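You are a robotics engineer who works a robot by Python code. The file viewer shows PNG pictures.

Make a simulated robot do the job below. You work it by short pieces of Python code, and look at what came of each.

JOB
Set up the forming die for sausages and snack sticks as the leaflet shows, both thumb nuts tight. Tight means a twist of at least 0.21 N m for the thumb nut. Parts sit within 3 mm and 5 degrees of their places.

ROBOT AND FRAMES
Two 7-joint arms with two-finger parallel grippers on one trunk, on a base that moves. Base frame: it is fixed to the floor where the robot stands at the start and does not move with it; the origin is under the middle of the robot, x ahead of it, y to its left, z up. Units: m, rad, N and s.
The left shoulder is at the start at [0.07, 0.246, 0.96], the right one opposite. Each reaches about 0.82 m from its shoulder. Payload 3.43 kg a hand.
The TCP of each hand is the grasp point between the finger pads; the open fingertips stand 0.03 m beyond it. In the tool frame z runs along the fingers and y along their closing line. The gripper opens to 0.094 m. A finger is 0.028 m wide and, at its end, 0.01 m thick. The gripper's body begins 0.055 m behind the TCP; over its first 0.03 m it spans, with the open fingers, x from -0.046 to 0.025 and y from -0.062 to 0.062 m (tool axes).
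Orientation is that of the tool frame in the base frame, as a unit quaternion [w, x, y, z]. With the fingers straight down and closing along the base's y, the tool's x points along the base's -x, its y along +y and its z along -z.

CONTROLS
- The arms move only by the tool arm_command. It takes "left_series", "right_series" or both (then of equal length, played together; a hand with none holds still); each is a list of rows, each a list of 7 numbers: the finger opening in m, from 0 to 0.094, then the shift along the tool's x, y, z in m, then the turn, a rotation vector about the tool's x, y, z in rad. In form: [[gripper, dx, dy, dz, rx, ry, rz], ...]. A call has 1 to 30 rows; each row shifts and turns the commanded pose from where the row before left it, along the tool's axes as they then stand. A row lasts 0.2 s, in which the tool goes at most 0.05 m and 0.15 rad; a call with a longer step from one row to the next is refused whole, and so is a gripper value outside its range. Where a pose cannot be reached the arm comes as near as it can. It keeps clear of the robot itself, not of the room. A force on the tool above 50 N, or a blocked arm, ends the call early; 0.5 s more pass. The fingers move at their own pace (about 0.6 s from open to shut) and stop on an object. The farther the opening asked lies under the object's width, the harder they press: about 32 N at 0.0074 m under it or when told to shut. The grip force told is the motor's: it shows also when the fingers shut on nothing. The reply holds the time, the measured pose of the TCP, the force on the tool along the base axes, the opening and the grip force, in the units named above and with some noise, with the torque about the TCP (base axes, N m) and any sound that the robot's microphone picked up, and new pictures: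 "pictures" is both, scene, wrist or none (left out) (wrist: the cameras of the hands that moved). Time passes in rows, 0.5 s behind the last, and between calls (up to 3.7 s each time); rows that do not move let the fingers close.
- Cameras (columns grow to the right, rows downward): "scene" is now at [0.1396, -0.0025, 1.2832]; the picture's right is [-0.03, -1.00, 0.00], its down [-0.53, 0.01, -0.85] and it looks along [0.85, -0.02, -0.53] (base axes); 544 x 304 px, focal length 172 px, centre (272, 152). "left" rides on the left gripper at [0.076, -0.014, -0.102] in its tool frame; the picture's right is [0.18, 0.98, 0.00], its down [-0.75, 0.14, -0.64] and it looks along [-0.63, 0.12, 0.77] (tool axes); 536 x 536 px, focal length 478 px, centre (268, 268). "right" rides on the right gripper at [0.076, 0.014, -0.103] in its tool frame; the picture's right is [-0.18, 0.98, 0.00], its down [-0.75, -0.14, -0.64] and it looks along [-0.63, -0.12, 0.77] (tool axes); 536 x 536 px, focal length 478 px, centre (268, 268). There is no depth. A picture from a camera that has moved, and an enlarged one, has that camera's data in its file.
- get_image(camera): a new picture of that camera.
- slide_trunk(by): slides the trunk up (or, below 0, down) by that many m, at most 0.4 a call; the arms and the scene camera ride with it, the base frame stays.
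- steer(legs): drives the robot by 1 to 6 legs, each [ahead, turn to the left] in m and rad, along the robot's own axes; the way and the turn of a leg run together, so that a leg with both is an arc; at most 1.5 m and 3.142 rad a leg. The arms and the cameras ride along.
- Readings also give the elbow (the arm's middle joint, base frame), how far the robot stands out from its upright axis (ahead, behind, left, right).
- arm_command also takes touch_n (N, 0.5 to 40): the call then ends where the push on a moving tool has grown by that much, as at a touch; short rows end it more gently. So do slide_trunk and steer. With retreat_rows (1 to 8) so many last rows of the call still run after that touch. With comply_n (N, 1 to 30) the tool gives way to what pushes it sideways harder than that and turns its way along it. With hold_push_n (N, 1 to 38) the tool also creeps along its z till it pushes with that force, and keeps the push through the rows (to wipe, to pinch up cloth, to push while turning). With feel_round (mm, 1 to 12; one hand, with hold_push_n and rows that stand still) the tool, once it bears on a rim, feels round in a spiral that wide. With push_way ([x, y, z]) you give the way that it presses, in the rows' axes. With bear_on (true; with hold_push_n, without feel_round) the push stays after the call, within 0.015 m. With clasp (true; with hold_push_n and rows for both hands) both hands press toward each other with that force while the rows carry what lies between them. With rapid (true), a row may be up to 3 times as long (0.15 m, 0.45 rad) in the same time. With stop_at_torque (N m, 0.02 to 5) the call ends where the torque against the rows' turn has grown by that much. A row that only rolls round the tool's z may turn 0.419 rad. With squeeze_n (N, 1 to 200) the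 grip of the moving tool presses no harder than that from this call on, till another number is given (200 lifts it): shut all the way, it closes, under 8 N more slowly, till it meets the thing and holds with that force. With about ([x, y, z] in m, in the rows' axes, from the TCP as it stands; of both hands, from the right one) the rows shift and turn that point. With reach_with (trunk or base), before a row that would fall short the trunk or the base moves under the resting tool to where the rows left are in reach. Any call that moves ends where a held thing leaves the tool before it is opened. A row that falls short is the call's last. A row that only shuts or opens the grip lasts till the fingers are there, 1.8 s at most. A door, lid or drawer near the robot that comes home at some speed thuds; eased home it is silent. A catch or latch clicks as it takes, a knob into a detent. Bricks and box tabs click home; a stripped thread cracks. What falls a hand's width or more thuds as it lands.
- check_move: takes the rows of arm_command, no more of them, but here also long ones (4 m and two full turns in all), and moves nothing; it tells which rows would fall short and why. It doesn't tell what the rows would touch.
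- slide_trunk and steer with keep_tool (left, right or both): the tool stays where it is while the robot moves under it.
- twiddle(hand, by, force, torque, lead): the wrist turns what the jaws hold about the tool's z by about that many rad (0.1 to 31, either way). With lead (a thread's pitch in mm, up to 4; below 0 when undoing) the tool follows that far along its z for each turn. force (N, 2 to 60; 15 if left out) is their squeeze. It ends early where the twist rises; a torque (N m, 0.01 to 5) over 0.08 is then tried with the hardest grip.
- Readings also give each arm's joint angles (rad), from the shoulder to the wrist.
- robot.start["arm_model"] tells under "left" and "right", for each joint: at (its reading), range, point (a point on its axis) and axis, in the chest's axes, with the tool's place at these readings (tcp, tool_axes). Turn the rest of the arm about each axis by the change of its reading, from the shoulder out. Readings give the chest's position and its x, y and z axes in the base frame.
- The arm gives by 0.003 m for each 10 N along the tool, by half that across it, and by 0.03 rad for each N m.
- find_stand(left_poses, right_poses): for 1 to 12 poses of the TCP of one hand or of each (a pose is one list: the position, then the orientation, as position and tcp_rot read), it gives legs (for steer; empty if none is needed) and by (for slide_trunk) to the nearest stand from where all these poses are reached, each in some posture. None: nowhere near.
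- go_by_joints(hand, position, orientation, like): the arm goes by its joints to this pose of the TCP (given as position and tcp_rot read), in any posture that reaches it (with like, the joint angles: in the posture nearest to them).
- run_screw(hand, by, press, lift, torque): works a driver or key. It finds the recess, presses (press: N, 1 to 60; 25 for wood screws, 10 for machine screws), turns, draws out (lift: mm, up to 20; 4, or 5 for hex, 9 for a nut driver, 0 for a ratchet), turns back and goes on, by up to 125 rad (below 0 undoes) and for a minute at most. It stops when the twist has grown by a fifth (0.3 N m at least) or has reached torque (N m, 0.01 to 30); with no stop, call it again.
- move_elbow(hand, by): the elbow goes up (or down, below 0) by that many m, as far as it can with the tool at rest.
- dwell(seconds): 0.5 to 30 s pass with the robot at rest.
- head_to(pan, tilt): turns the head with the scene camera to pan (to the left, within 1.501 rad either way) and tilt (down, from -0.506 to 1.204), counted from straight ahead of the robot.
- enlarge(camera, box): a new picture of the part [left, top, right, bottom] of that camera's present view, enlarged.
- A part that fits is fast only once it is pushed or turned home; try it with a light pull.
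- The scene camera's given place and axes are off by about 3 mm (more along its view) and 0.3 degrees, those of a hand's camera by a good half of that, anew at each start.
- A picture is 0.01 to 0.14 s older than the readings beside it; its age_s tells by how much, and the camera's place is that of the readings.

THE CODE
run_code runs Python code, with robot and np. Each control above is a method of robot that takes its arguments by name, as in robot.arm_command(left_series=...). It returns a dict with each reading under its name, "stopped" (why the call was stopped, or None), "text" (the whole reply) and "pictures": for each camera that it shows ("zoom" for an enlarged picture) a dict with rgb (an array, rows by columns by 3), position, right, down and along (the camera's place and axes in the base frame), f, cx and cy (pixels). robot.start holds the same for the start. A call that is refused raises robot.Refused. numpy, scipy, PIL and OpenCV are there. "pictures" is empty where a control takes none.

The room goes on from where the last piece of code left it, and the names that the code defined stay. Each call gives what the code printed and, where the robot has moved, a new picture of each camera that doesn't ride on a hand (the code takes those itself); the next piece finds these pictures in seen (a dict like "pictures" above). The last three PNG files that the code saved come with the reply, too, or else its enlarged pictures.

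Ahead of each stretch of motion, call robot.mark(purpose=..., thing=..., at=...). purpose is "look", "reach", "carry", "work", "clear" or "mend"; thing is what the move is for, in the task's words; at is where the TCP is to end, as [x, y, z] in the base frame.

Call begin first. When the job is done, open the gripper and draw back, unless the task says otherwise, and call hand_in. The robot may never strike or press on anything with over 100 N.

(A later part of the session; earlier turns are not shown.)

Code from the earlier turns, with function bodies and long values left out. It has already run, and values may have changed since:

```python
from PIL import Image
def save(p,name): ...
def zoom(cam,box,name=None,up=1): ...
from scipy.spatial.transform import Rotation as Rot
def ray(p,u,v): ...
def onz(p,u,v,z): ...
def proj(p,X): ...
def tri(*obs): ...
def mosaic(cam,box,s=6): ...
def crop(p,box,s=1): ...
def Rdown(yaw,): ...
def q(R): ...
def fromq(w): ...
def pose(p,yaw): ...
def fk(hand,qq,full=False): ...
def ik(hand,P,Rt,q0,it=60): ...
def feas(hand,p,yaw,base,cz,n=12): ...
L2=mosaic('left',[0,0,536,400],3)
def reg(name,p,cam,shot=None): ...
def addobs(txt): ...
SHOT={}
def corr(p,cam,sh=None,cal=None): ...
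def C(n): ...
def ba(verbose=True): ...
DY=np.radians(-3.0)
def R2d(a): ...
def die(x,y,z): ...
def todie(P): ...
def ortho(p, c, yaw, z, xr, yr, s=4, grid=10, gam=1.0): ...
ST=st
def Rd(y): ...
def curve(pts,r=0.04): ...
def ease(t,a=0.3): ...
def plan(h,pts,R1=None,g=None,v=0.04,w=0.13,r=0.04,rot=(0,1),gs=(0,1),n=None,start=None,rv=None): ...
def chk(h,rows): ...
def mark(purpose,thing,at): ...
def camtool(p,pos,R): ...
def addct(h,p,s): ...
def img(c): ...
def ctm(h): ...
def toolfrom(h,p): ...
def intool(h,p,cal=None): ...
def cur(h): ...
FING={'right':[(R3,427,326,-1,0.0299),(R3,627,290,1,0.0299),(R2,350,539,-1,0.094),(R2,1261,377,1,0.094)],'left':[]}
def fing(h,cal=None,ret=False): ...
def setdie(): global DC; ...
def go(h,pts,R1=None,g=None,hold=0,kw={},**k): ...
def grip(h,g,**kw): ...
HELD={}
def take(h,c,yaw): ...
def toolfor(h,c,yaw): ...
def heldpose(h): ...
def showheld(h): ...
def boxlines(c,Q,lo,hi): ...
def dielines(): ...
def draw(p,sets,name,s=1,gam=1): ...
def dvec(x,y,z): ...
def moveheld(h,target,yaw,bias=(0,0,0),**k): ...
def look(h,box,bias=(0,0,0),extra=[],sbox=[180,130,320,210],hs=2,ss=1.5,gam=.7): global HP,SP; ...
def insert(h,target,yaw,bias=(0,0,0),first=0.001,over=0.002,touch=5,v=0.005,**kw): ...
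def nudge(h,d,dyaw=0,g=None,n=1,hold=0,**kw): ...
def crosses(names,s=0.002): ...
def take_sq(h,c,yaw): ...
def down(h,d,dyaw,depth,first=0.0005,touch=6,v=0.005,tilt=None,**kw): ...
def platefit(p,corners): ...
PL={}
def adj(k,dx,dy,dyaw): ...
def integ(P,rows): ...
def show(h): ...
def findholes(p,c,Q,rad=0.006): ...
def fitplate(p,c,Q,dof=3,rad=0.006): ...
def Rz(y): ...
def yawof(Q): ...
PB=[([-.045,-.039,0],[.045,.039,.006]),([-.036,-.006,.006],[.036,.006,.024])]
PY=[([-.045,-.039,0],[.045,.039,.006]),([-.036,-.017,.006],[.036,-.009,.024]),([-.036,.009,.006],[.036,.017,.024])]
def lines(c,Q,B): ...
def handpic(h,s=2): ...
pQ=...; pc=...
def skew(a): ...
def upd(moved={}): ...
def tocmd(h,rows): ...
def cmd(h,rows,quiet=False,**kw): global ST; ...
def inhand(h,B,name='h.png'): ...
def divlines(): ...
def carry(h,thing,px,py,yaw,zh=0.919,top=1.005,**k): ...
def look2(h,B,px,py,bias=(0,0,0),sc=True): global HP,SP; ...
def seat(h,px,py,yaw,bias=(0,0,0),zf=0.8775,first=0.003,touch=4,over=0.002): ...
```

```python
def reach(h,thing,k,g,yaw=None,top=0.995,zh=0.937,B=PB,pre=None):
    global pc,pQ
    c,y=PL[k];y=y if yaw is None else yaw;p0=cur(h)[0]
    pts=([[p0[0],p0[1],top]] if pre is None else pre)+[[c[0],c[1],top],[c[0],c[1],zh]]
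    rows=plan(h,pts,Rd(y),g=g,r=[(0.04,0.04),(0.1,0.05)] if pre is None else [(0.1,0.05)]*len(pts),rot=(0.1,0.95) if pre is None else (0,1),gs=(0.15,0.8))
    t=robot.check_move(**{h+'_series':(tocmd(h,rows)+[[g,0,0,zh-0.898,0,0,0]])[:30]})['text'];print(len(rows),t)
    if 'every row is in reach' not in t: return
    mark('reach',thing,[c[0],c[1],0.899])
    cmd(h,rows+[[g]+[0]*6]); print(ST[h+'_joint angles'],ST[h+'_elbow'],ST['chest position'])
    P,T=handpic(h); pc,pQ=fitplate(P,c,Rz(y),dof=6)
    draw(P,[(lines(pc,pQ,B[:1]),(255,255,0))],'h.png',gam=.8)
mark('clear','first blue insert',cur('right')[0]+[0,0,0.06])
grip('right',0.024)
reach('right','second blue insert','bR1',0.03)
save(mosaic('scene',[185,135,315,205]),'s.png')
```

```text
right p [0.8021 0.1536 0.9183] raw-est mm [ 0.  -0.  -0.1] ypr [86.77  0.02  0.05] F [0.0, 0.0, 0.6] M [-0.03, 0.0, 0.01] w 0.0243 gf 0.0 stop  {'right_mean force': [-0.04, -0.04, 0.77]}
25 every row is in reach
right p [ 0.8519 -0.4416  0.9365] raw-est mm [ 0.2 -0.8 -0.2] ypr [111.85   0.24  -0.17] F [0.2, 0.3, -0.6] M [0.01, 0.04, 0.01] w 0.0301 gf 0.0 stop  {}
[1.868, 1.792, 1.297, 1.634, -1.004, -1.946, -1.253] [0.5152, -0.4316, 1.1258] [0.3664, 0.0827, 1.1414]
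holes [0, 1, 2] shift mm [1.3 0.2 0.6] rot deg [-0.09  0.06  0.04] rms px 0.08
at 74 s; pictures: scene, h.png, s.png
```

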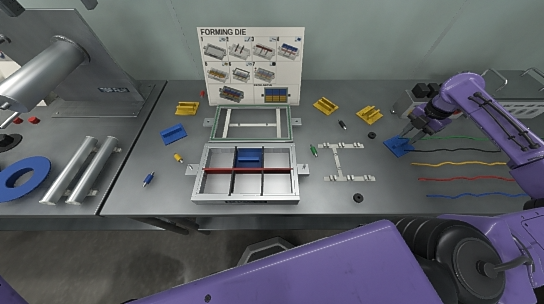

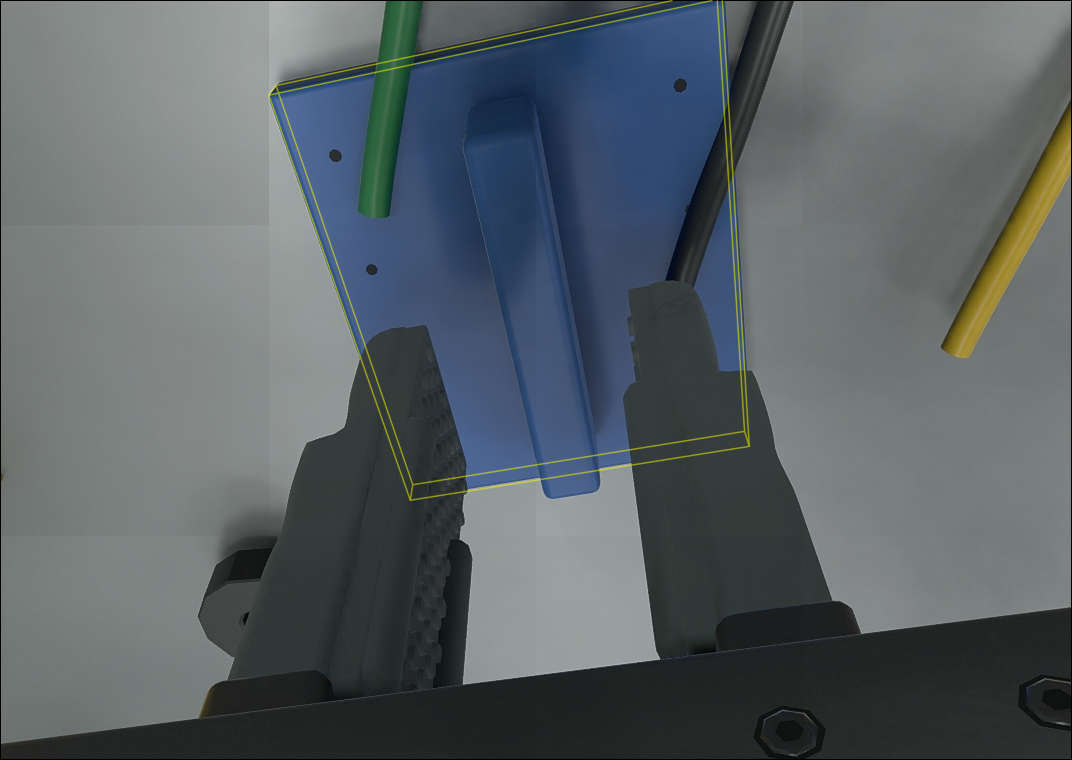

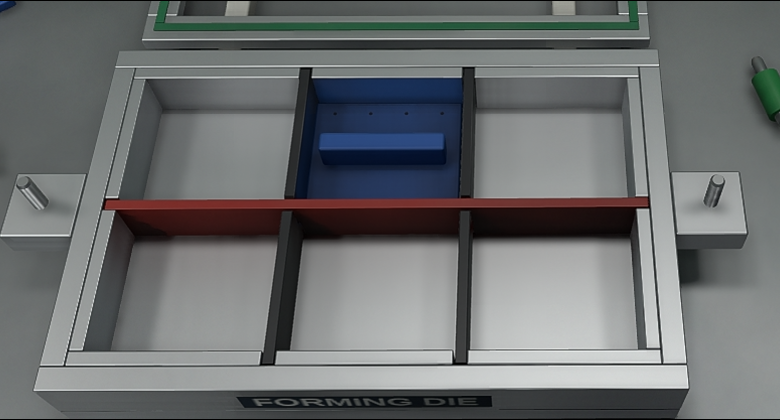

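```python
P,T=handpic('right');print('green end',tri((C('S2'),1612,527),(P,374,213)),'yellow end',tri((C('S2'),1690,684),(P,955,352)),'nut2',onz(C('S2'),1455,507,0.877))
be=onz(C('S2'),1649,602,0.869);print(pQ.inv().apply(be-pc))
go('right',[[pc[0],pc[1],0.8995]],Rd(yawof(pQ)),g=0.02,v=0.012,gs=(0,0.3))
grip('right',0.0)
take('right',pc,yawof(pQ)); inhand('right',PB,None)
p0,R0=cur('right');d=pQ.apply([0.06,0,0]);d[2]=0
mark('carry','second blue insert',toolfor('right',die(0.0434,-0.0987,0.878),87)[0])
go('right',[p0+d+[0,0,0.001]],v=0.015,kw=dict(touch_n=6))
P,T=handpic('right');save(P,'h.png')
```

```text
green end (array([ 0.8844, -0.4496,  0.8693]), [0.0001, 0.0001]) yellow end (array([ 0.7648, -0.4432,  0.8682]), [0.0005, 0.0005]) nut2 [ 0.9015 -0.3436  0.877 ]
[0.0032 0.0278 0.0087]
right p [ 0.8512 -0.4369  0.9003] raw-est mm [0.2 0.5 0.2] ypr [112.    -0.12   0.2 ] F [0.3, -0.2, -0.9] M [-0.05, 0.03, 0.01] w 0.0196 gf 0.0 stop  {}
right p [ 0.8513 -0.4368  0.9004] raw-est mm [0.2 0.3 0.2] ypr [112.    -0.05   0.15] F [-0.2, 0.3, 0.9] M [-0.06, 0.11, 0.05] w 0.011 gf 32.3 stop  {'right_mean force': [-0.14, -0.17, 0.63]}
held [0.0018 0.001  0.0401]
holes [0, 1, 2, 3, 5, 7] shift mm [ 0.8 -0.8  1.6] rot deg [-0.17  0.15 -0.08] rms px 0.62
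in hand [0.001  0.0002 0.0385] [-0.08  0.27 -0.07]
right p [ 0.8281 -0.3814  0.9025] raw-est mm [-0.3  0.1  0.7] ypr [112.09  -0.19   0.16] F [-0.8, 0.0, 0.1] M [-0.01, -0.03, -0.01] w 0.011 gf 32.1 stop  {}
at 79 s; pictures: scene, h.png
```

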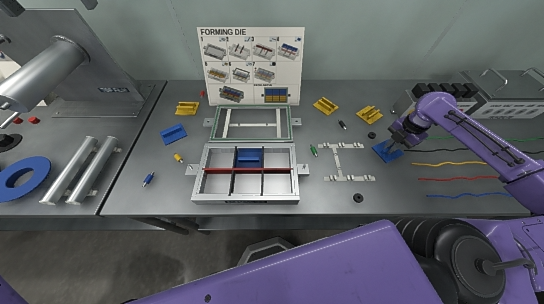

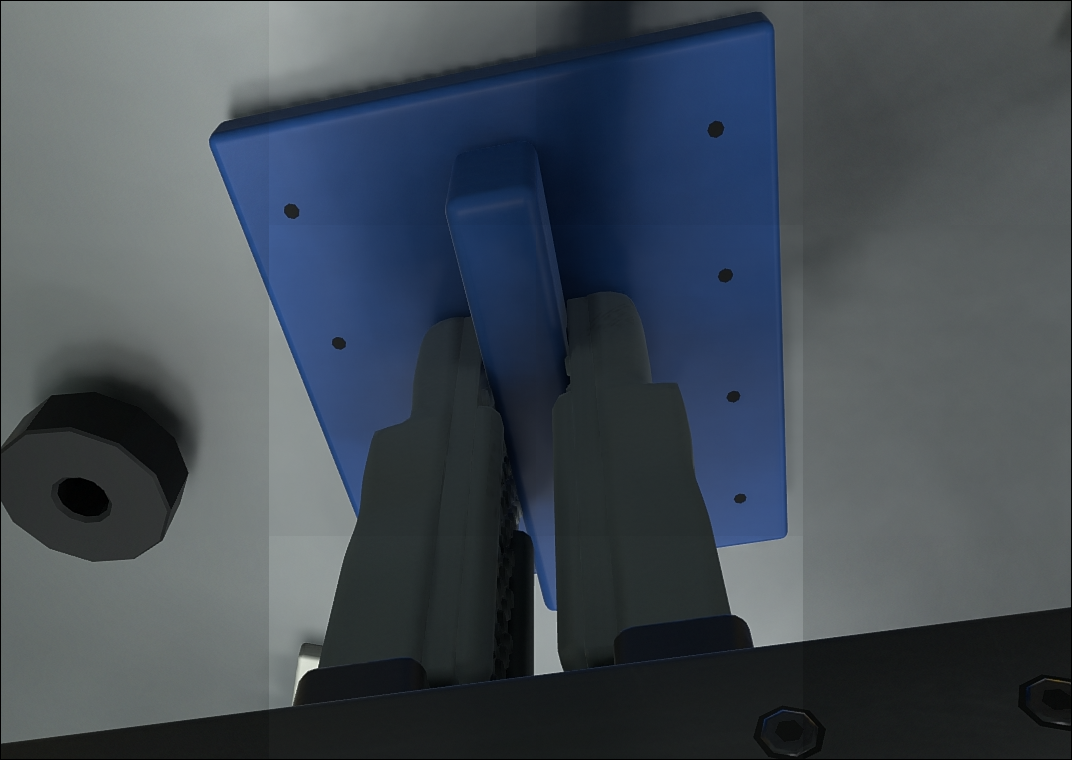

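```python
N2pic=P
carry('right','second blue insert',0.0434,-0.0985,87)
look2('right',PB,0.0437,-0.0985)
```

```text
20 every row is in reach
right p [0.7952 0.0548 0.9567] raw-est mm [-0.3  0.2 -0.1] ypr [87.32  0.29  0.47] F [-0.3, 0.3, -1.2] M [0.0, 0.01, 0.0] w 0.011 gf 32.4 stop  {}
part in die mm [ 42.8 -98.1 918.2] [90.25  0.25  0.18]
holes [0, 1, 2, 3, 5, 7] shift mm [ 0. -0. -0.] rot deg [ 0.01 -0.19  0.05] rms px 0.05
part in die mm [ 42.8 -98.1 918.2] [90.3   0.25  0.37]
at 83 s; pictures: scene, h.png, s.png
```

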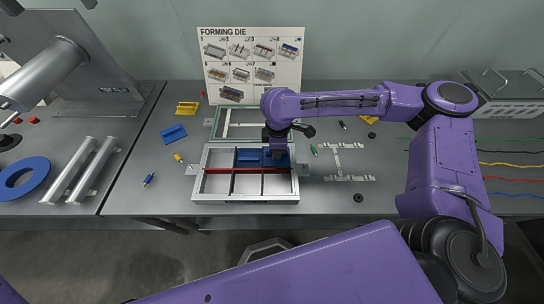

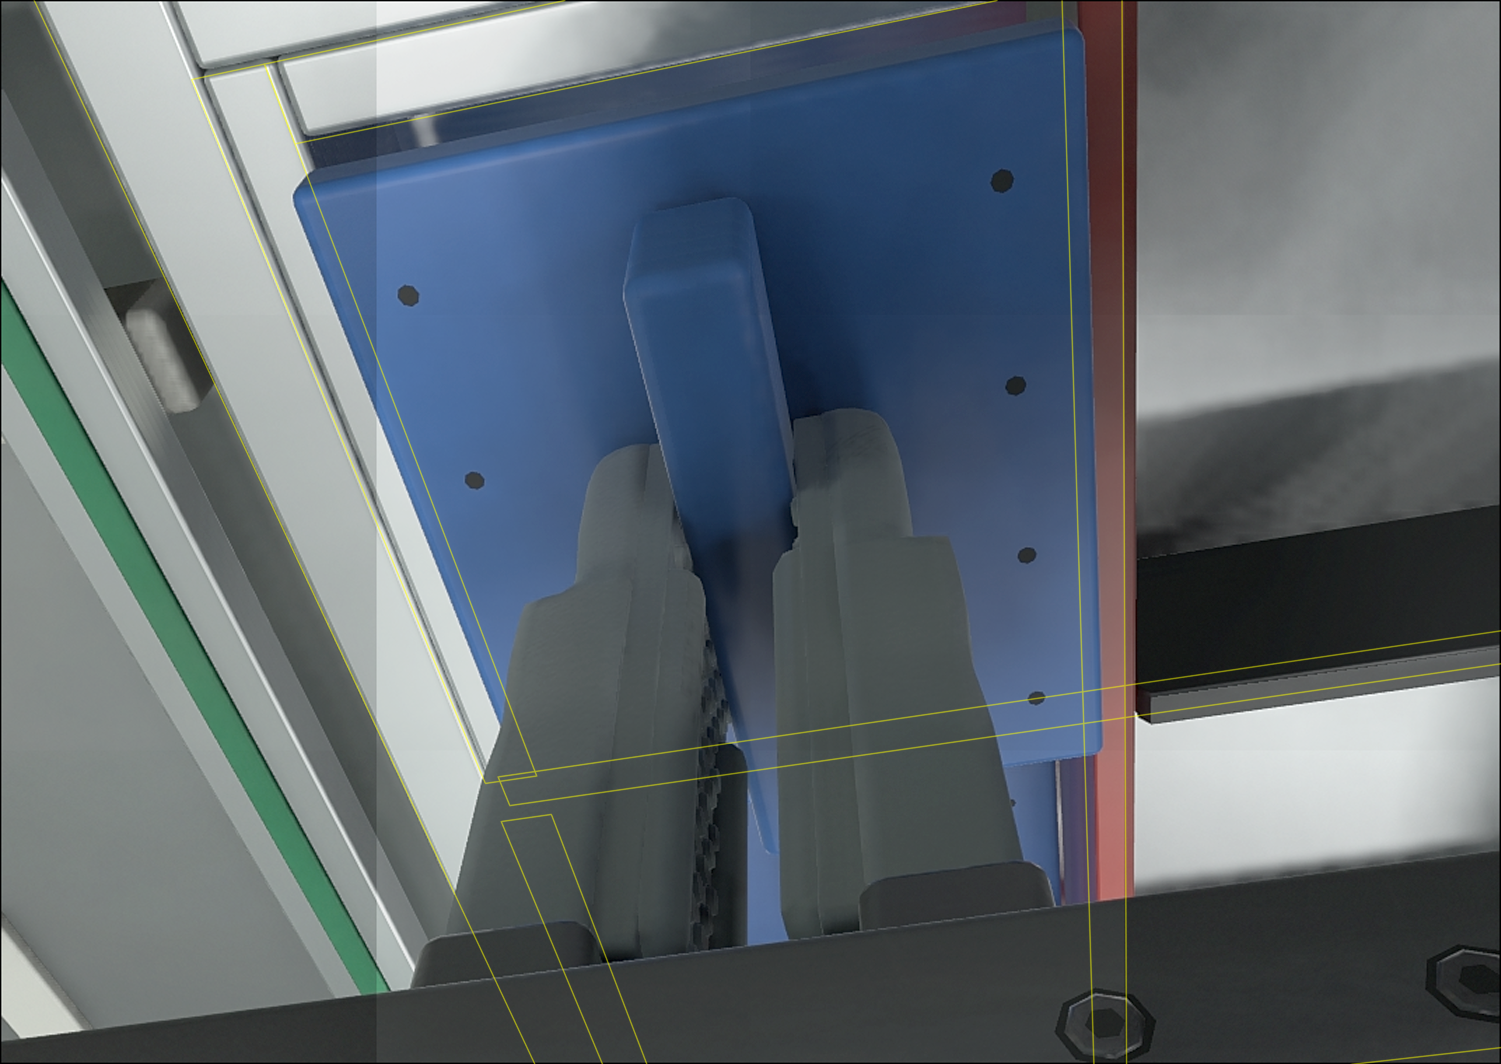

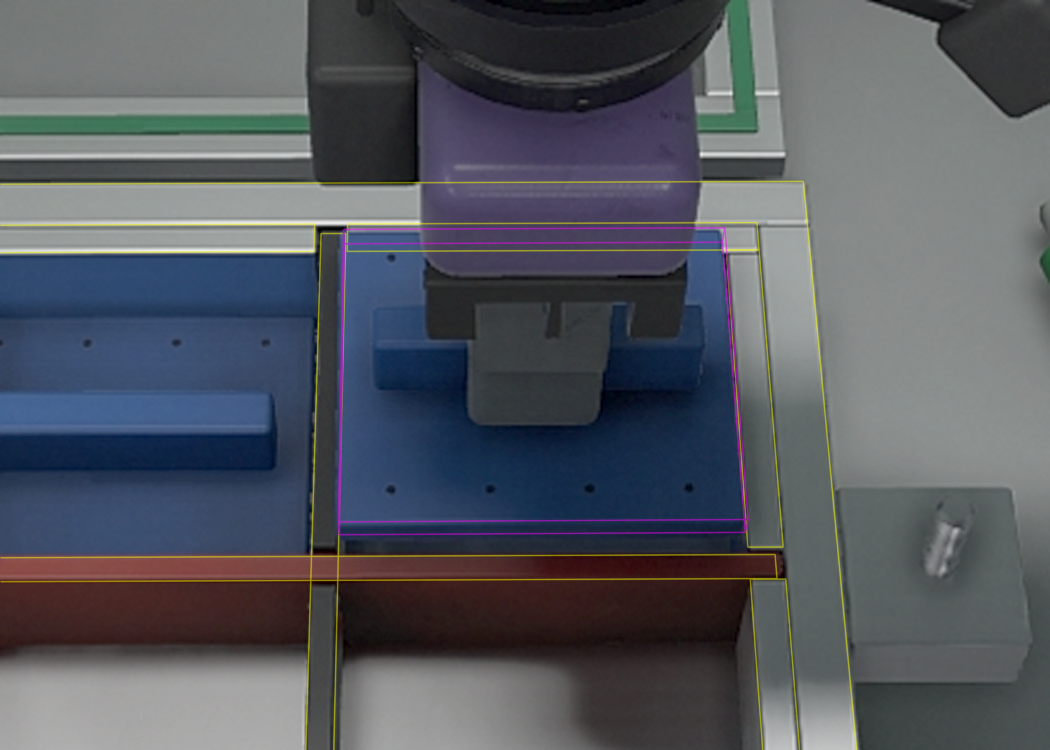

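```python
seat('right',0.0432,-0.0984,87,bias=(0.3,0.3,0),touch=6,zf=0.878)
look2('right',PB,0.0437,-0.0985,sc=False)
Image.open('h.png').resize((750,532)).save('h.png')
```

```text
right p [0.794  0.0527 0.9176] raw-est mm [-0. -0.  0.] ypr [86.82 -0.01  0.08] F [0.1, 0.6, -0.1] M [0.0, 0.03, 0.01] w 0.011 gf 32.0 stop stopped in row 14 (right hand): the force on the tool changed by as much as was asked; the {}
part in die mm [  41.9 -100.5  879. ] [89.79 -0.07 -0.01]
holes [0, 1, 2, 3, 5, 7] shift mm [ 0.   0.1 -0. ] rot deg [ 0.08 -0.06 -0.01] rms px 0.05
part in die mm [  41.9 -100.5  879. ] [89.78  0.01  0.05]
at 87 s; pictures: scene, h.png
```

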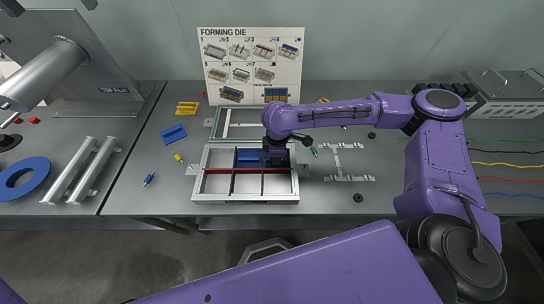

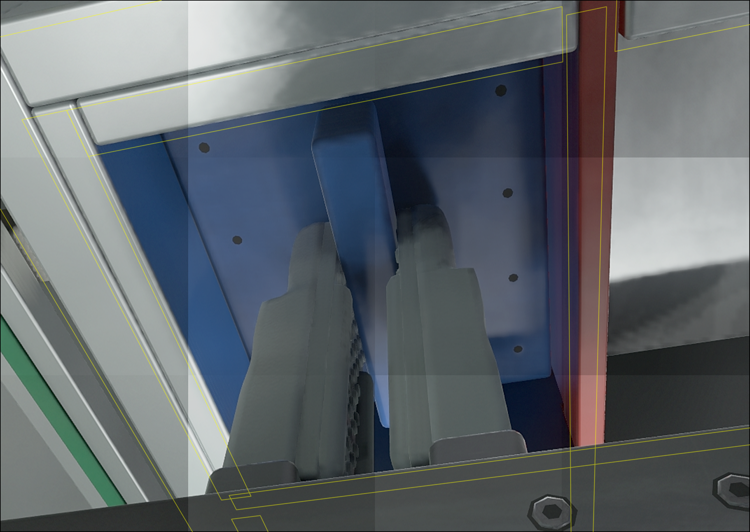

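```python
for a,b in [((1620,410),(1325,237)),((1700,310),(1349,160)),((1653,238),(1320,123)),((1756,243),(1365,118))]: print(tri((C('S2'),*a),(C('S1'),*b)))
mark('clear','second blue insert',cur('right')[0]+[0,0,0.06])
grip('right',0.024)
reach('right','first yellow insert','yR1',0.052,B=PY)
pcR,pQR=pc,pQ
```

```text
(array([ 0.9926, -0.5086,  0.865 ]), [0.0002, 0.0002])
(array([ 1.0051, -0.5168,  0.9481]), [0.0001, 0.0001])
(array([ 1.0774, -0.5176,  0.9503]), [0.0002, 0.0002])
(array([ 1.0164, -0.5274,  0.9908]), [0.002, 0.002])
right p [0.7942 0.0528 0.9174] raw-est mm [ 0.1  0.  -0. ] ypr [86.81  0.    0.08] F [0.3, -0.3, 0.1] M [0.01, 0.01, -0.01] w 0.0241 gf 0.0 stop  {'right_mean force': [-0.13, 0.06, -0.35]}
18 every row is in reach
right p [ 1.0905 -0.1979  0.9373] raw-est mm [0.5 0.1 0.1] ypr [38.02  0.1  -0.18] F [-0.5, -0.5, 0.0] M [0.01, 0.0, 0.01] w 0.0521 gf 0.1 stop  {}
[1.607, 0.668, 1.41, 0.693, -0.876, -1.824, 0.14] [0.7579, -0.2446, 1.1487] [0.3662, 0.0827, 1.1416]
holes [0, 1, 2, 3, 4, 6] shift mm [-1.2  1.   0.8] rot deg [-0.05 -0.08 -0.18] rms px 0.06
at 91 s; pictures: scene, h.png
```

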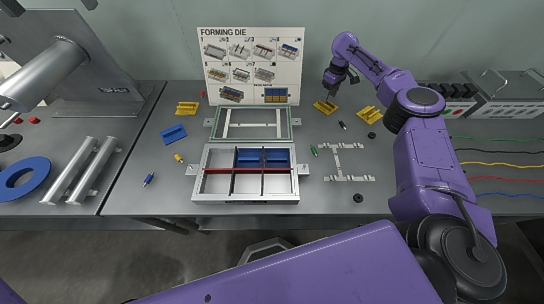

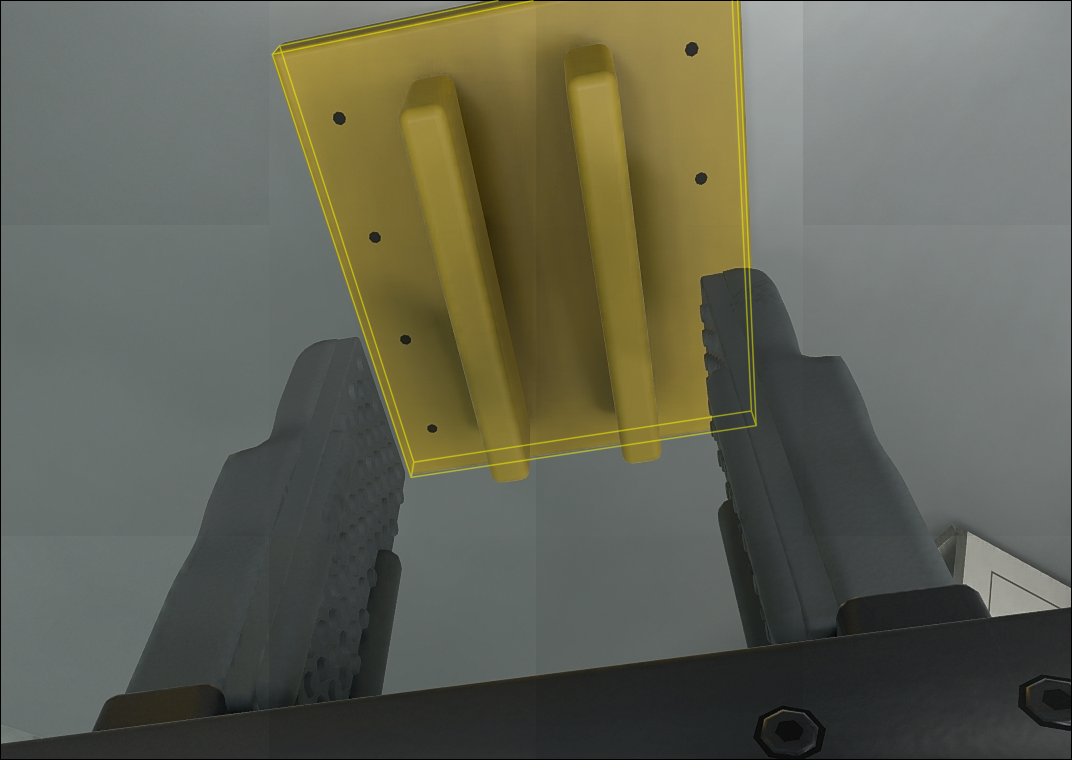

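```python
c,Q=fitplate(C('L2'),PL['bL'][0],Rz(PL['bL'][1]),rad=0.003); PL['bL']=(c,yawof(Q))
c,Q=fitplate(C('L2'),PL['yL'][0],Rz(PL['yL'][1]),rad=0.003); PL['yL']=(c,yawof(Q))
reach('left','third blue insert','bL',0.03,top=1.03,pre=[])
```

```text
holes [0, 1, 2, 3, 4, 5, 6, 7] shift mm [0.1 0.7 0. ] rot deg [ 0. -0. -0.] rms px 0.16
holes [0, 1, 2, 3, 4, 5, 6, 7] shift mm [-0.1  0.7  0. ] rot deg [ 0.    0.   -0.06] rms px 0.18
16 every row is in reach
left p [0.9632 0.4742 0.9365] raw-est mm [-0.1  0.9 -0.3] ypr [-58.5    0.24  -0.09] F [-0.7, -0.1, 0.1] M [-0.01, 0.01, 0.0] w 0.0302 gf 0.0 stop  {}
[1.937, 0.182, 0.379, 0.792, -0.031, -1.44, -0.682] [0.6447, 0.4346, 1.2187] [0.3661, 0.0827, 1.1416]
holes [0, 1, 2, 3, 4] shift mm [-1.1 -1.4  1. ] rot deg [ 0.07  0.03 -0.06] rms px 0.07
at 95 s; pictures: scene, h.png
```

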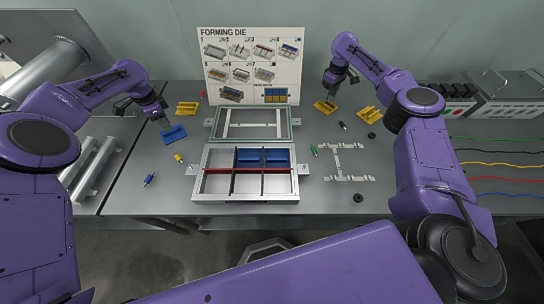

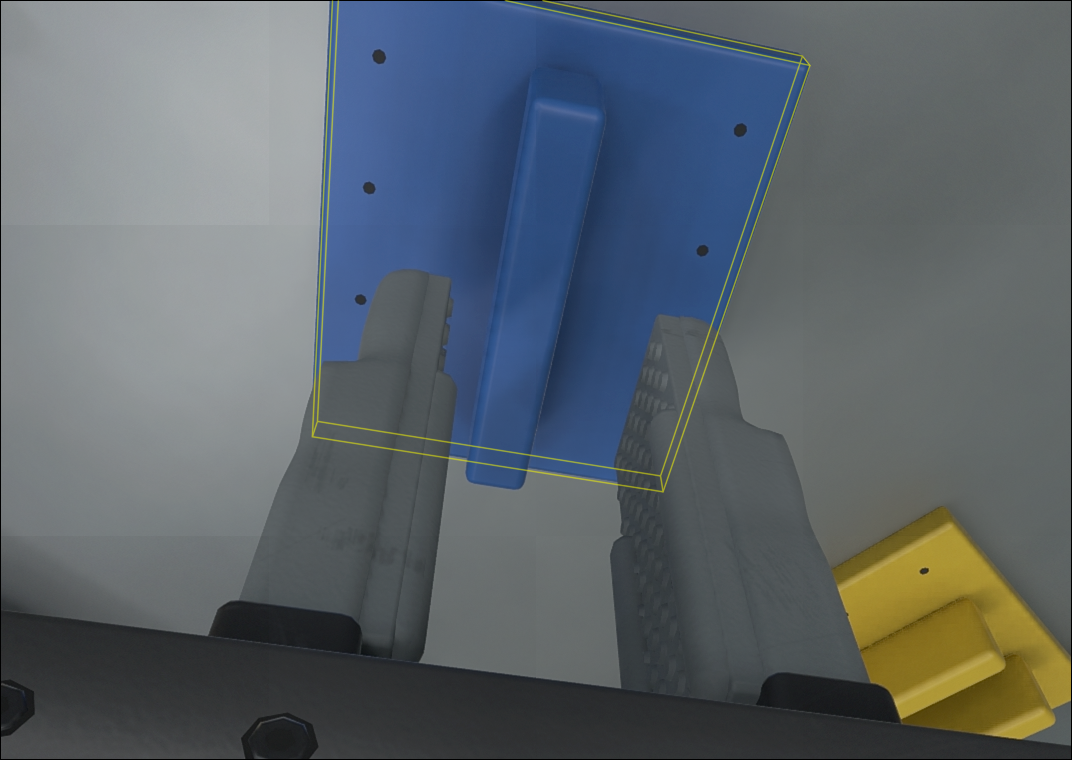

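```python
L3=mosaic('left',[0,0,536,380],2)
FING['left']=[(L3,451,278,-1,0.030),(L3,659,315,1,0.030),(L2,345,360,-1,0.094),(L2,1285,524,1,0.094)]
print(fing('left',ret=True), ctm('left')[0], ctm('right')[0], fing('right',ret=True)[0])
go('left',[[pc[0],pc[1],0.8995]],Rd(yawof(pQ)),g=0.022,v=0.012)
grip('left',0.0)
take('left',pc,yawof(pQ)); inhand('left',PB,None)
carry('left','third blue insert',0.0434,0.0986,-93)
look2('left',PB,0.0437,0.0985)
```

```text
(array([0.0144, 0.0006, 0.0306]), array([-0.0001, -0.0001, -0.    ,  0.    , -0.0004,  0.0001, -0.    , -0.0003, -0.0001,  0.0001,  0.    ,  0.    ])) [ 0.0763 -0.0139 -0.1013] [ 0.0761  0.014  -0.1029] [0.0131 0.001  0.0311]
left p [0.9633 0.4716 0.8998] raw-est mm [ 0.6 -0.1 -0. ] ypr [-58.59  -0.13   0.21] F [0.5, -0.1, 0.0] M [-0.02, -0.01, 0.03] w 0.0229 gf 0.0 stop  {}
left p [0.9629 0.4724 0.8998] raw-est mm [0.1 0.4 0. ] ypr [-58.99  -0.1    0.15] F [-0.3, 0.9, 1.3] M [-0.05, 0.07, 0.04] w 0.0112 gf 32.3 stop  {'left_mean force': [-0.09, 0.23, 0.53]}
held [ 0.0005 -0.0008  0.0392]
holes [0, 1, 2, 3, 4, 6] shift mm [ 0.7  1.1 -0.4] rot deg [ 0.38 -0.06 -0.31] rms px 0.11
in hand [-0.0002  0.0004  0.0396] [-0.03 -0.13  0.21]
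14 every row is in reach
left p [0.8039 0.2492 0.9588] raw-est mm [-0.8 -0.7  0.1] ypr [-92.85   0.08   0.19] F [0.1, -0.1, -0.6] M [-0.01, 0.01, -0.03] w 0.0112 gf 32.1 stop  {}
part in die mm [ 42.   97.  919.2] [-89.88  -0.13   0.05]
holes [0, 1, 2, 3, 4, 6] shift mm [-0.1 -0.1  0. ] rot deg [-0.01 -0.06 -0.01] rms px 0.04
part in die mm [ 42.   97.  919.2] [-89.88  -0.12  -0.01]
at 100 s; pictures: scene, h.png, s.png
```

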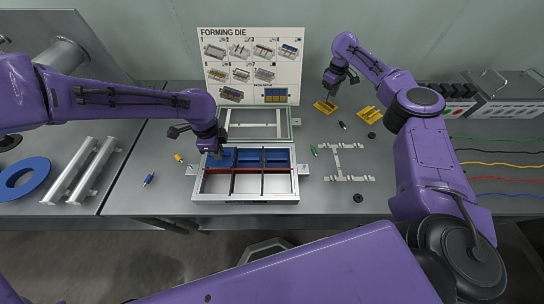

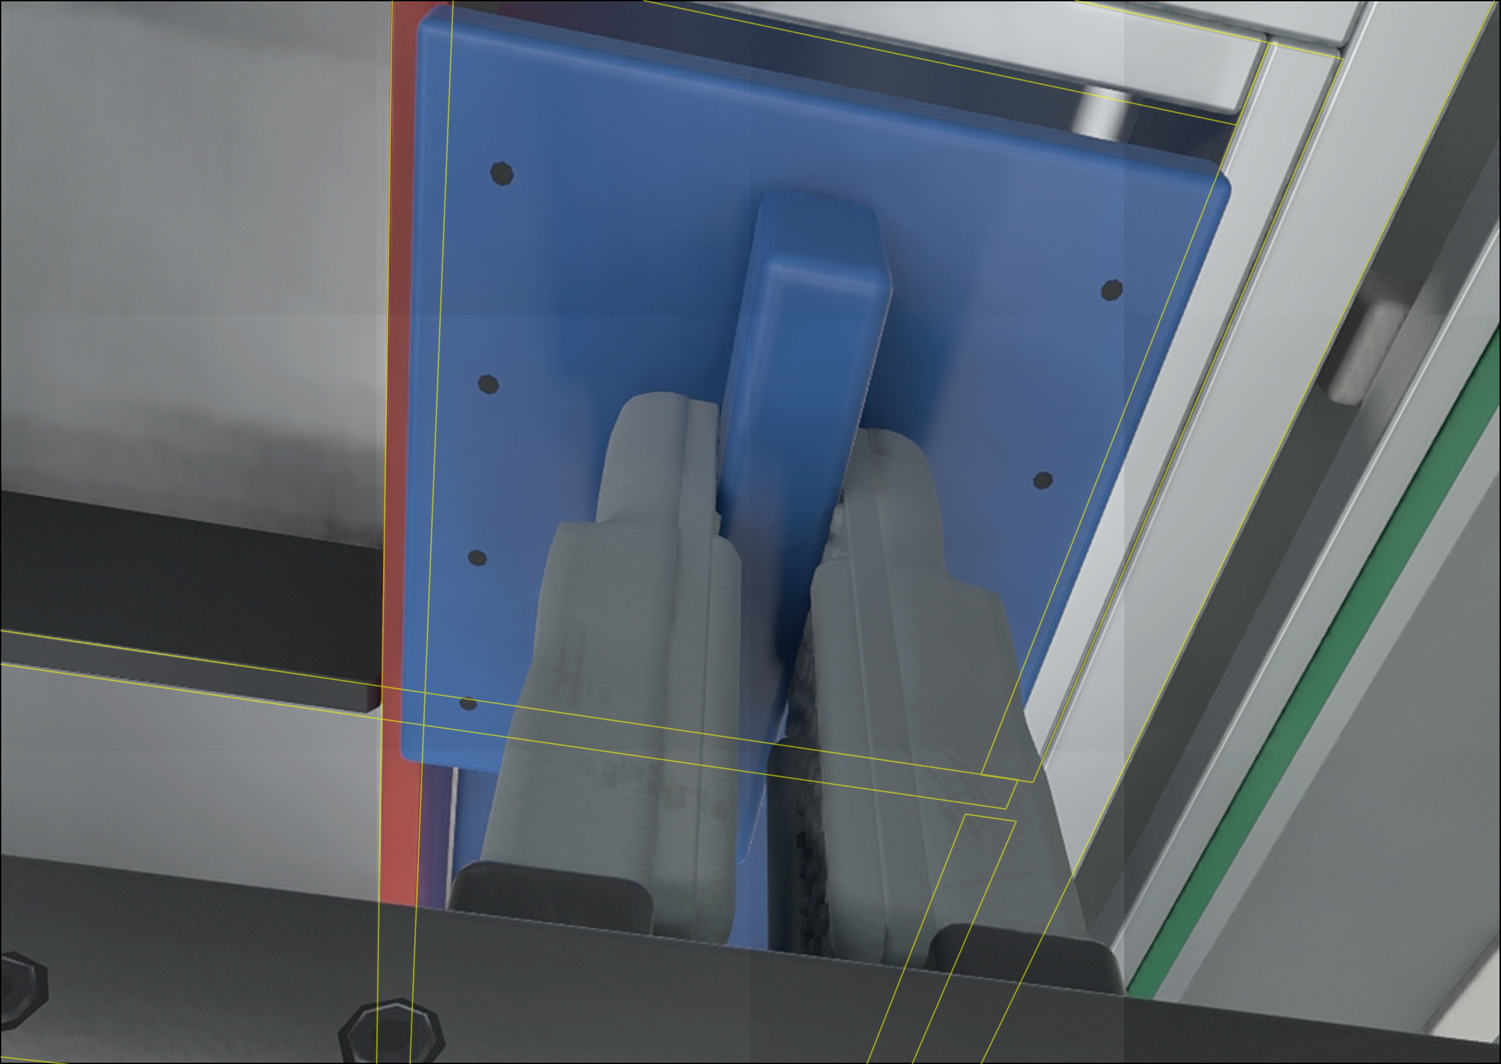

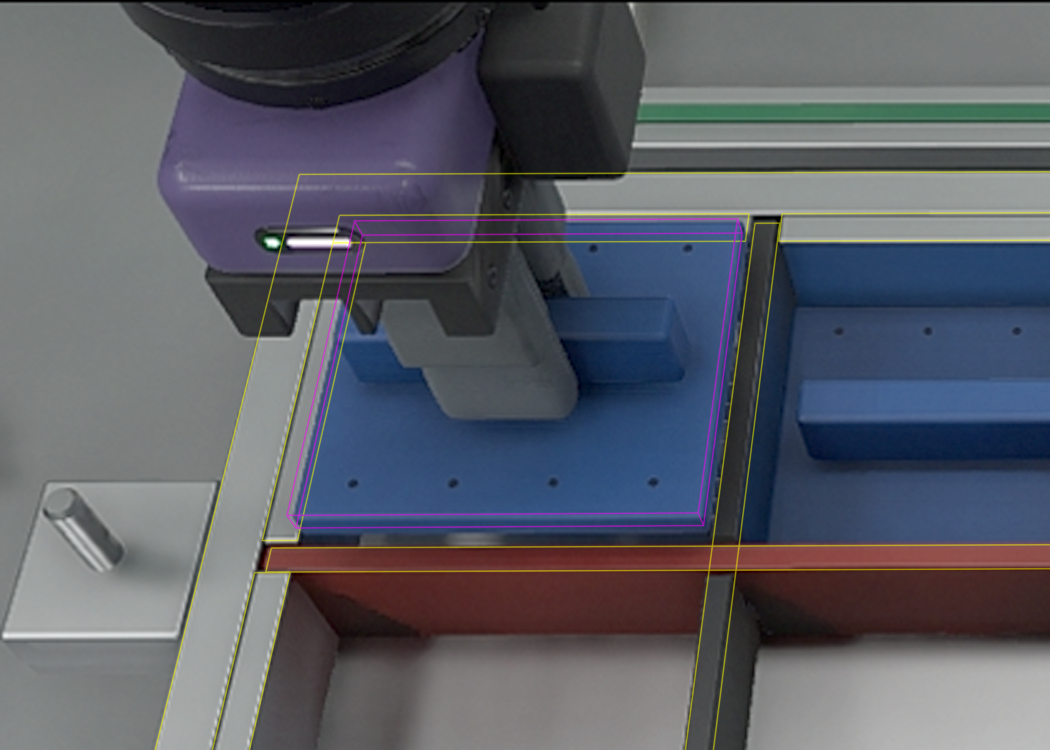

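```python
seat('left',0.0433,0.0985,-93,bias=(-0.3,-0.9,0),touch=6,zf=0.878)
look2('left',PB,0.0437,0.0985,sc=False)
Image.open('h.png').resize((750,532)).save('h.png')
```

```text
left p [0.8063 0.2517 0.9477] raw-est mm [-0. -0.  0.] ypr [-93.     0.16   0.08] F [0.2, -2.0, -2.2] M [-0.15, 0.02, -0.09] w 0.0112 gf 32.3 stop stopped in row 8 (left hand): the force on the tool changed by as much as was asked; the c {}
part in die mm [ 44.1  99.6 908.1] [-90.04  -0.04  -0.12]
holes [0, 1, 2, 3, 4, 6] shift mm [-0.  0. -0.] rot deg [-0.03 -0.   -0.01] rms px 0.04
part in die mm [ 44.1  99.6 908. ] [-90.05  -0.01  -0.12]
at 102 s; pictures: scene, h.png
```

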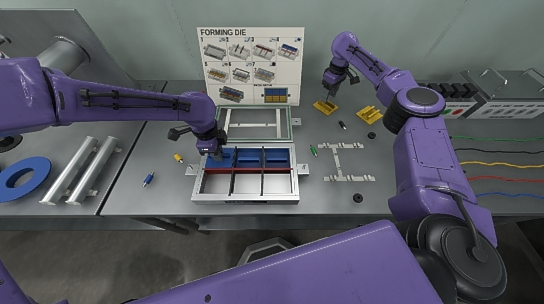

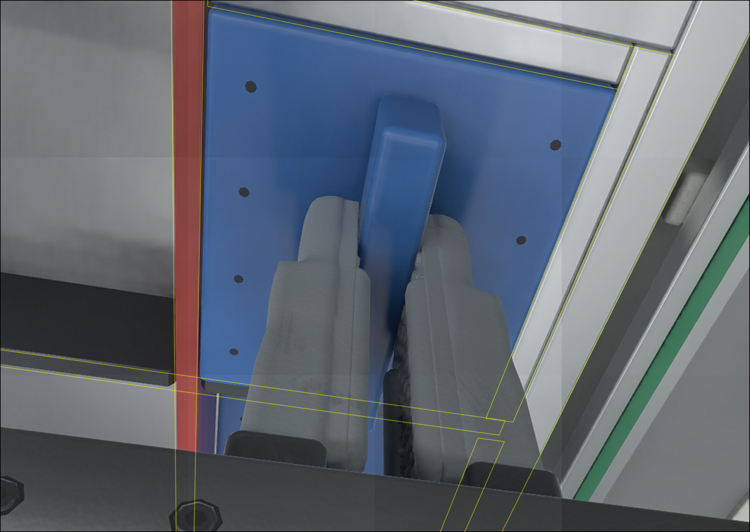

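```python
down('left',(-0.3,-1.1),0,0.0325,first=0.0003,touch=6)
look2('left',PB,0.0437,0.0985,sc=False)
Image.open('h.png').resize((750,532)).save('h.png')
```

```text
left p [0.8069 0.2517 0.9181] raw-est mm [0.2 0.3 0.8] ypr [-92.95   0.01   0.04] F [-0.9, -2.2, -0.2] M [-0.02, -0.01, 0.01] w 0.0112 gf 31.9 stop  {}
part in die mm [ 44.8  99.7 878.5] [-90.    -0.17  -0.15]
holes [0, 1, 2, 3, 4, 6] shift mm [-0. -0. -0.] rot deg [-0.05  0.04 -0.01] rms px 0.05
part in die mm [ 44.8  99.7 878.5] [-90.01  -0.11  -0.11]
at 105 s; pictures: scene, h.png
```

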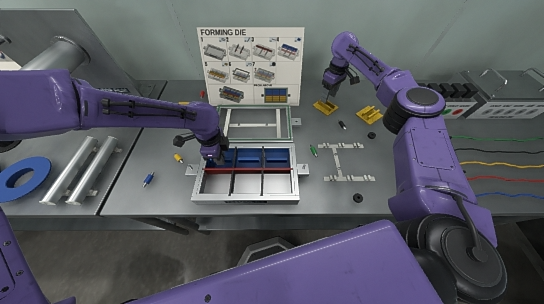

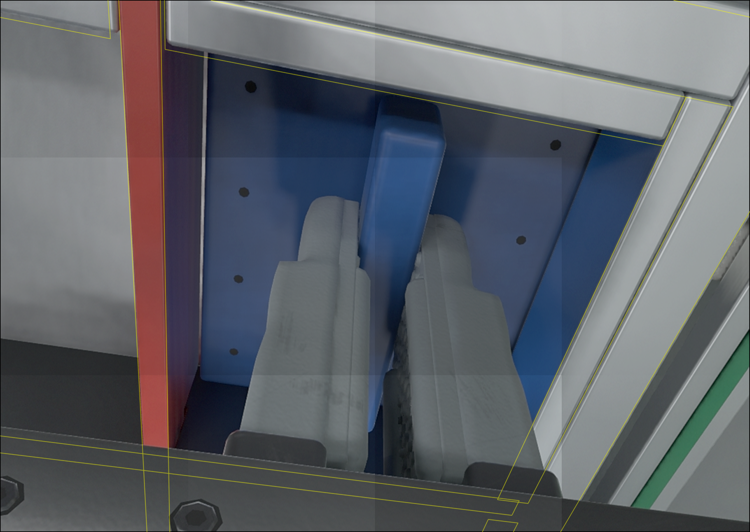

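```python
mark('clear','third blue insert',[0.92,0.44,1.0])
grip('left',0.024)
p0=cur('left')[0]
go('left',[[p0[0],p0[1],1.0],[0.92,0.44,1.0]],Rd(-93),g=0.052,gs=(0.35,1),r=[(0.04,0.05)])
mark('reach','first yellow insert',[pcR[0],pcR[1],0.8995])
go('right',[[pcR[0],pcR[1],0.8995]],Rd(yawof(pQR)),g=0.044,v=0.012)
grip('right',0.02)
take('right',pcR,yawof(pQR)); inhand('right',PY,None)
carry('right','first yellow insert',-0.0438,0.0,87)
look2('right',PY,-0.0437,0)
```

```text
left p [0.8072 0.2521 0.9183] raw-est mm [0.2 0.2 0.3] ypr [-92.94   0.     0.04] F [-0.2, 0.4, -0.5] M [0.0, 0.0, 0.0] w 0.0244 gf 0.0 stop  {'left_mean force': [-0.25, -0.4, -0.28]}
left p [0.919  0.4391 0.9997] raw-est mm [-0.4 -0.3 -0. ] ypr [-93.     0.29   0.09] F [0.6, -0.8, -0.3] M [-0.02, 0.01, -0.02] w 0.0512 gf 0.1 stop  {}
right p [ 1.0884 -0.1988  0.8999] raw-est mm [ 0.5 -0.2  0.2] ypr [37.62  0.09 -0.2 ] F [-0.7, -0.1, 0.6] M [0.01, -0.01, 0.05] w 0.0443 gf 0.1 stop  {}
right p [ 1.0887 -0.1989  0.8997] raw-est mm [ 0.4 -0.2  0. ] ypr [37.62  0.09 -0.18] F [-0.3, 0.5, 0.5] M [0.06, 0.01, -0.02] w 0.0343 gf 31.8 stop  {'right_mean force': [0.21, -0.39, -0.15]}
held [0.0004 0.0011 0.0391]
holes [0, 1, 2, 3] shift mm [-0.2 -1.   1.2] rot deg [-0.01  0.03  0.12] rms px 0.08
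in hand [0.0006 0.0001 0.0379] [ 0.14 -0.15  0.08]
23 every row is in reach
right p [0.7127 0.1579 0.9565] raw-est mm [-0.3  0.2 -0.2] ypr [86.76 -0.04  0.05] F [-0.2, -0.8, -1.0] M [0.04, 0.0, -0.01] w 0.0343 gf 32.3 stop  {}
part in die mm [-44.8   0.6 918.6] [89.9   0.05  0.21]
holes [0, 1, 2, 3] shift mm [0.  0.  0.1] rot deg [ 0.05 -0.05  0.01] rms px 0.07
part in die mm [-44.8   0.6 918.6] [89.91  0.1   0.25]
at 115 s; pictures: scene, h.png, s.png
```

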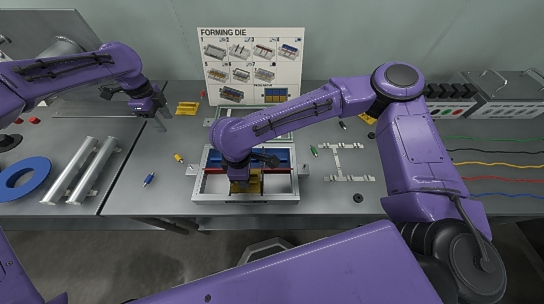

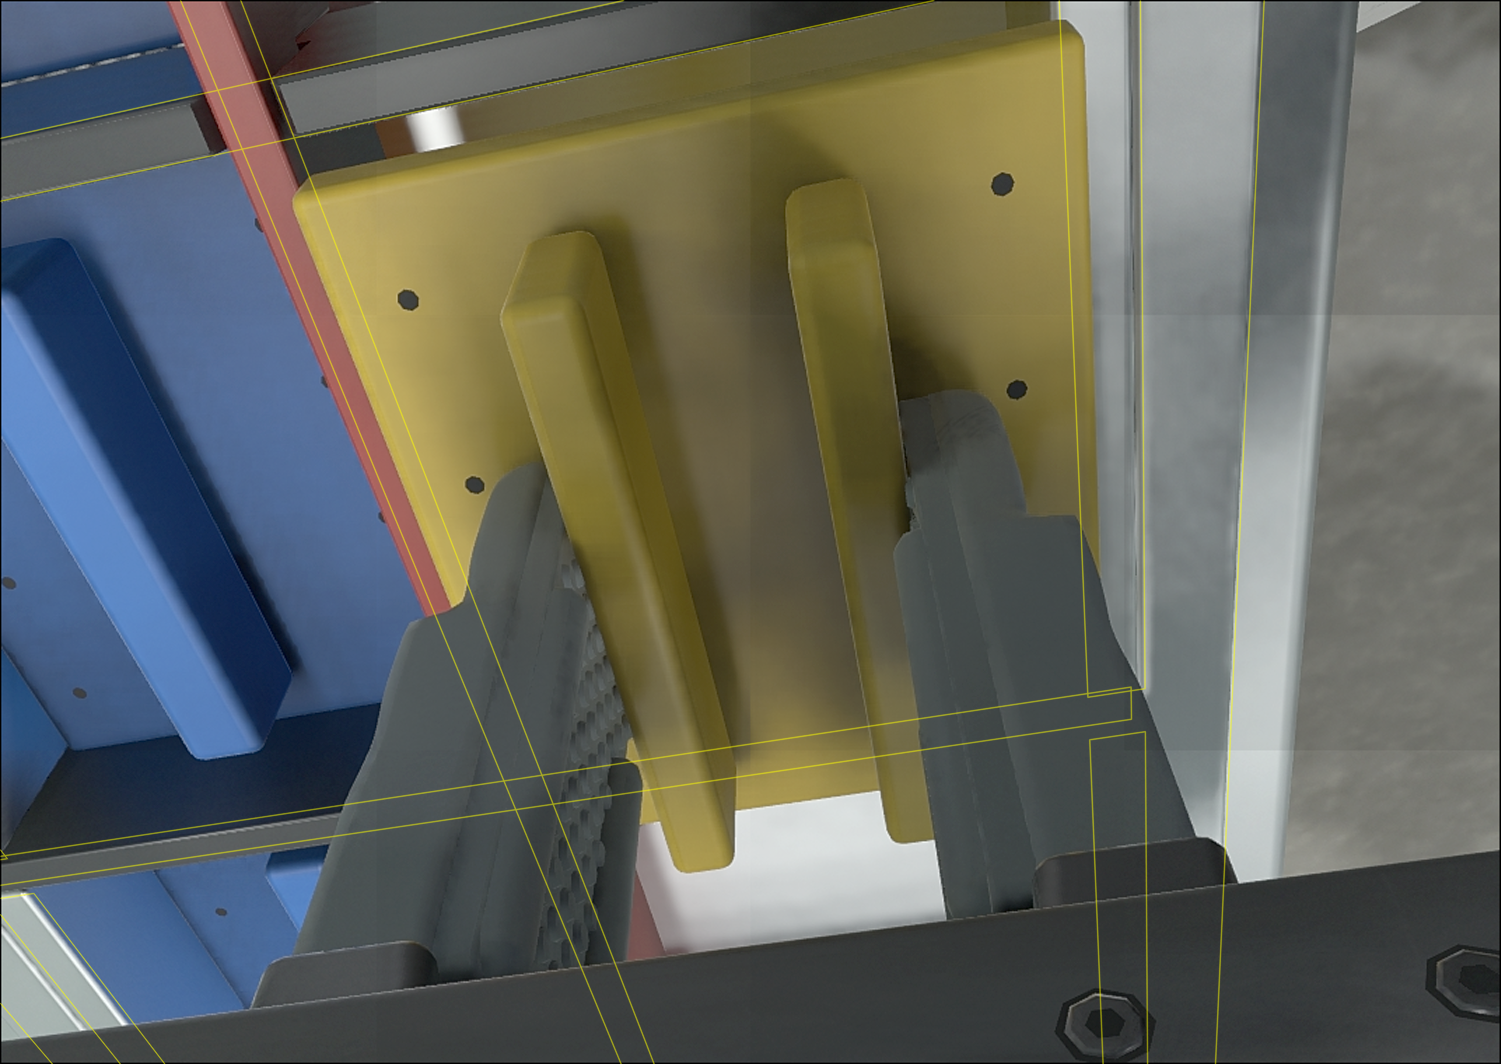

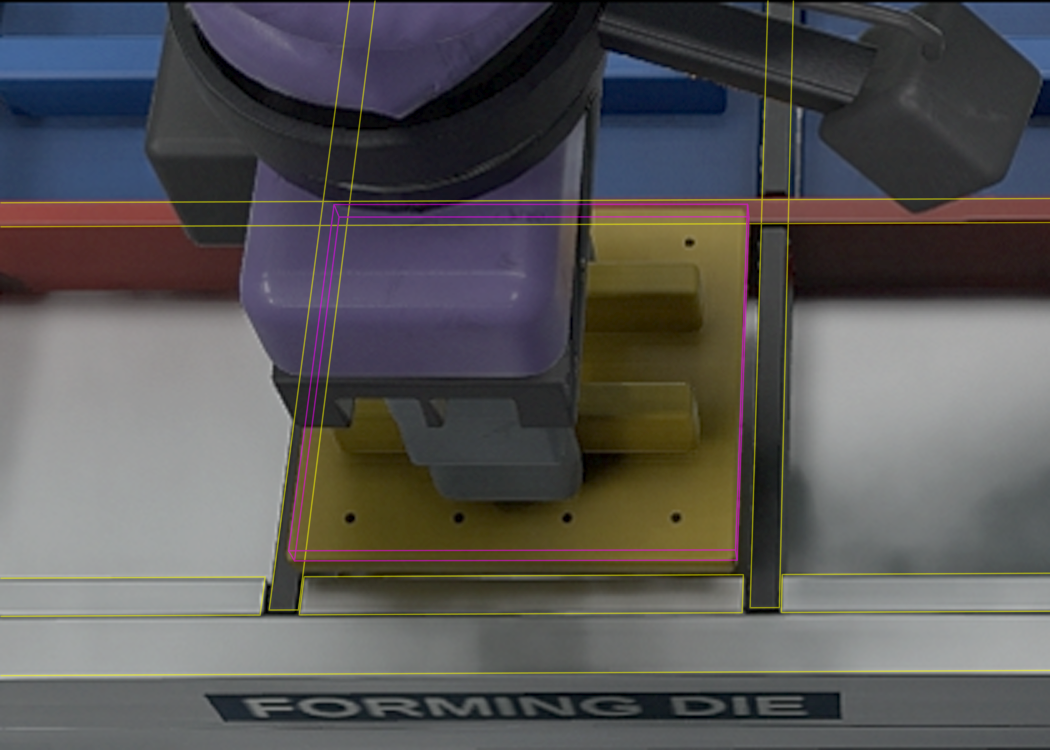

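```python
seat('right',-0.0437,-0.0002,87,bias=(-0.5,0,0),touch=7,zf=0.8785)
look2('right',PY,-0.0437,0,sc=False)
Image.open('h.png').resize((750,532)).save('h.png')
```

```text
right p [0.7133 0.1563 0.9168] raw-est mm [-0.5 -0.3  1.1] ypr [87.1  -0.03 -0.26] F [0.1, 0.7, 1.1] M [0.06, -0.07, 0.06] w 0.0343 gf 32.6 stop  {}
part in die mm [-44.   -1.2 879. ] [90.25  0.09 -0.06]
holes [0, 1, 2, 3] shift mm [-0.  0.  0.] rot deg [ 0.03 -0.01  0.  ] rms px 0.05
part in die mm [-44.1  -1.2 879. ] [90.25  0.13 -0.05]
at 118 s; pictures: scene, h.png
```

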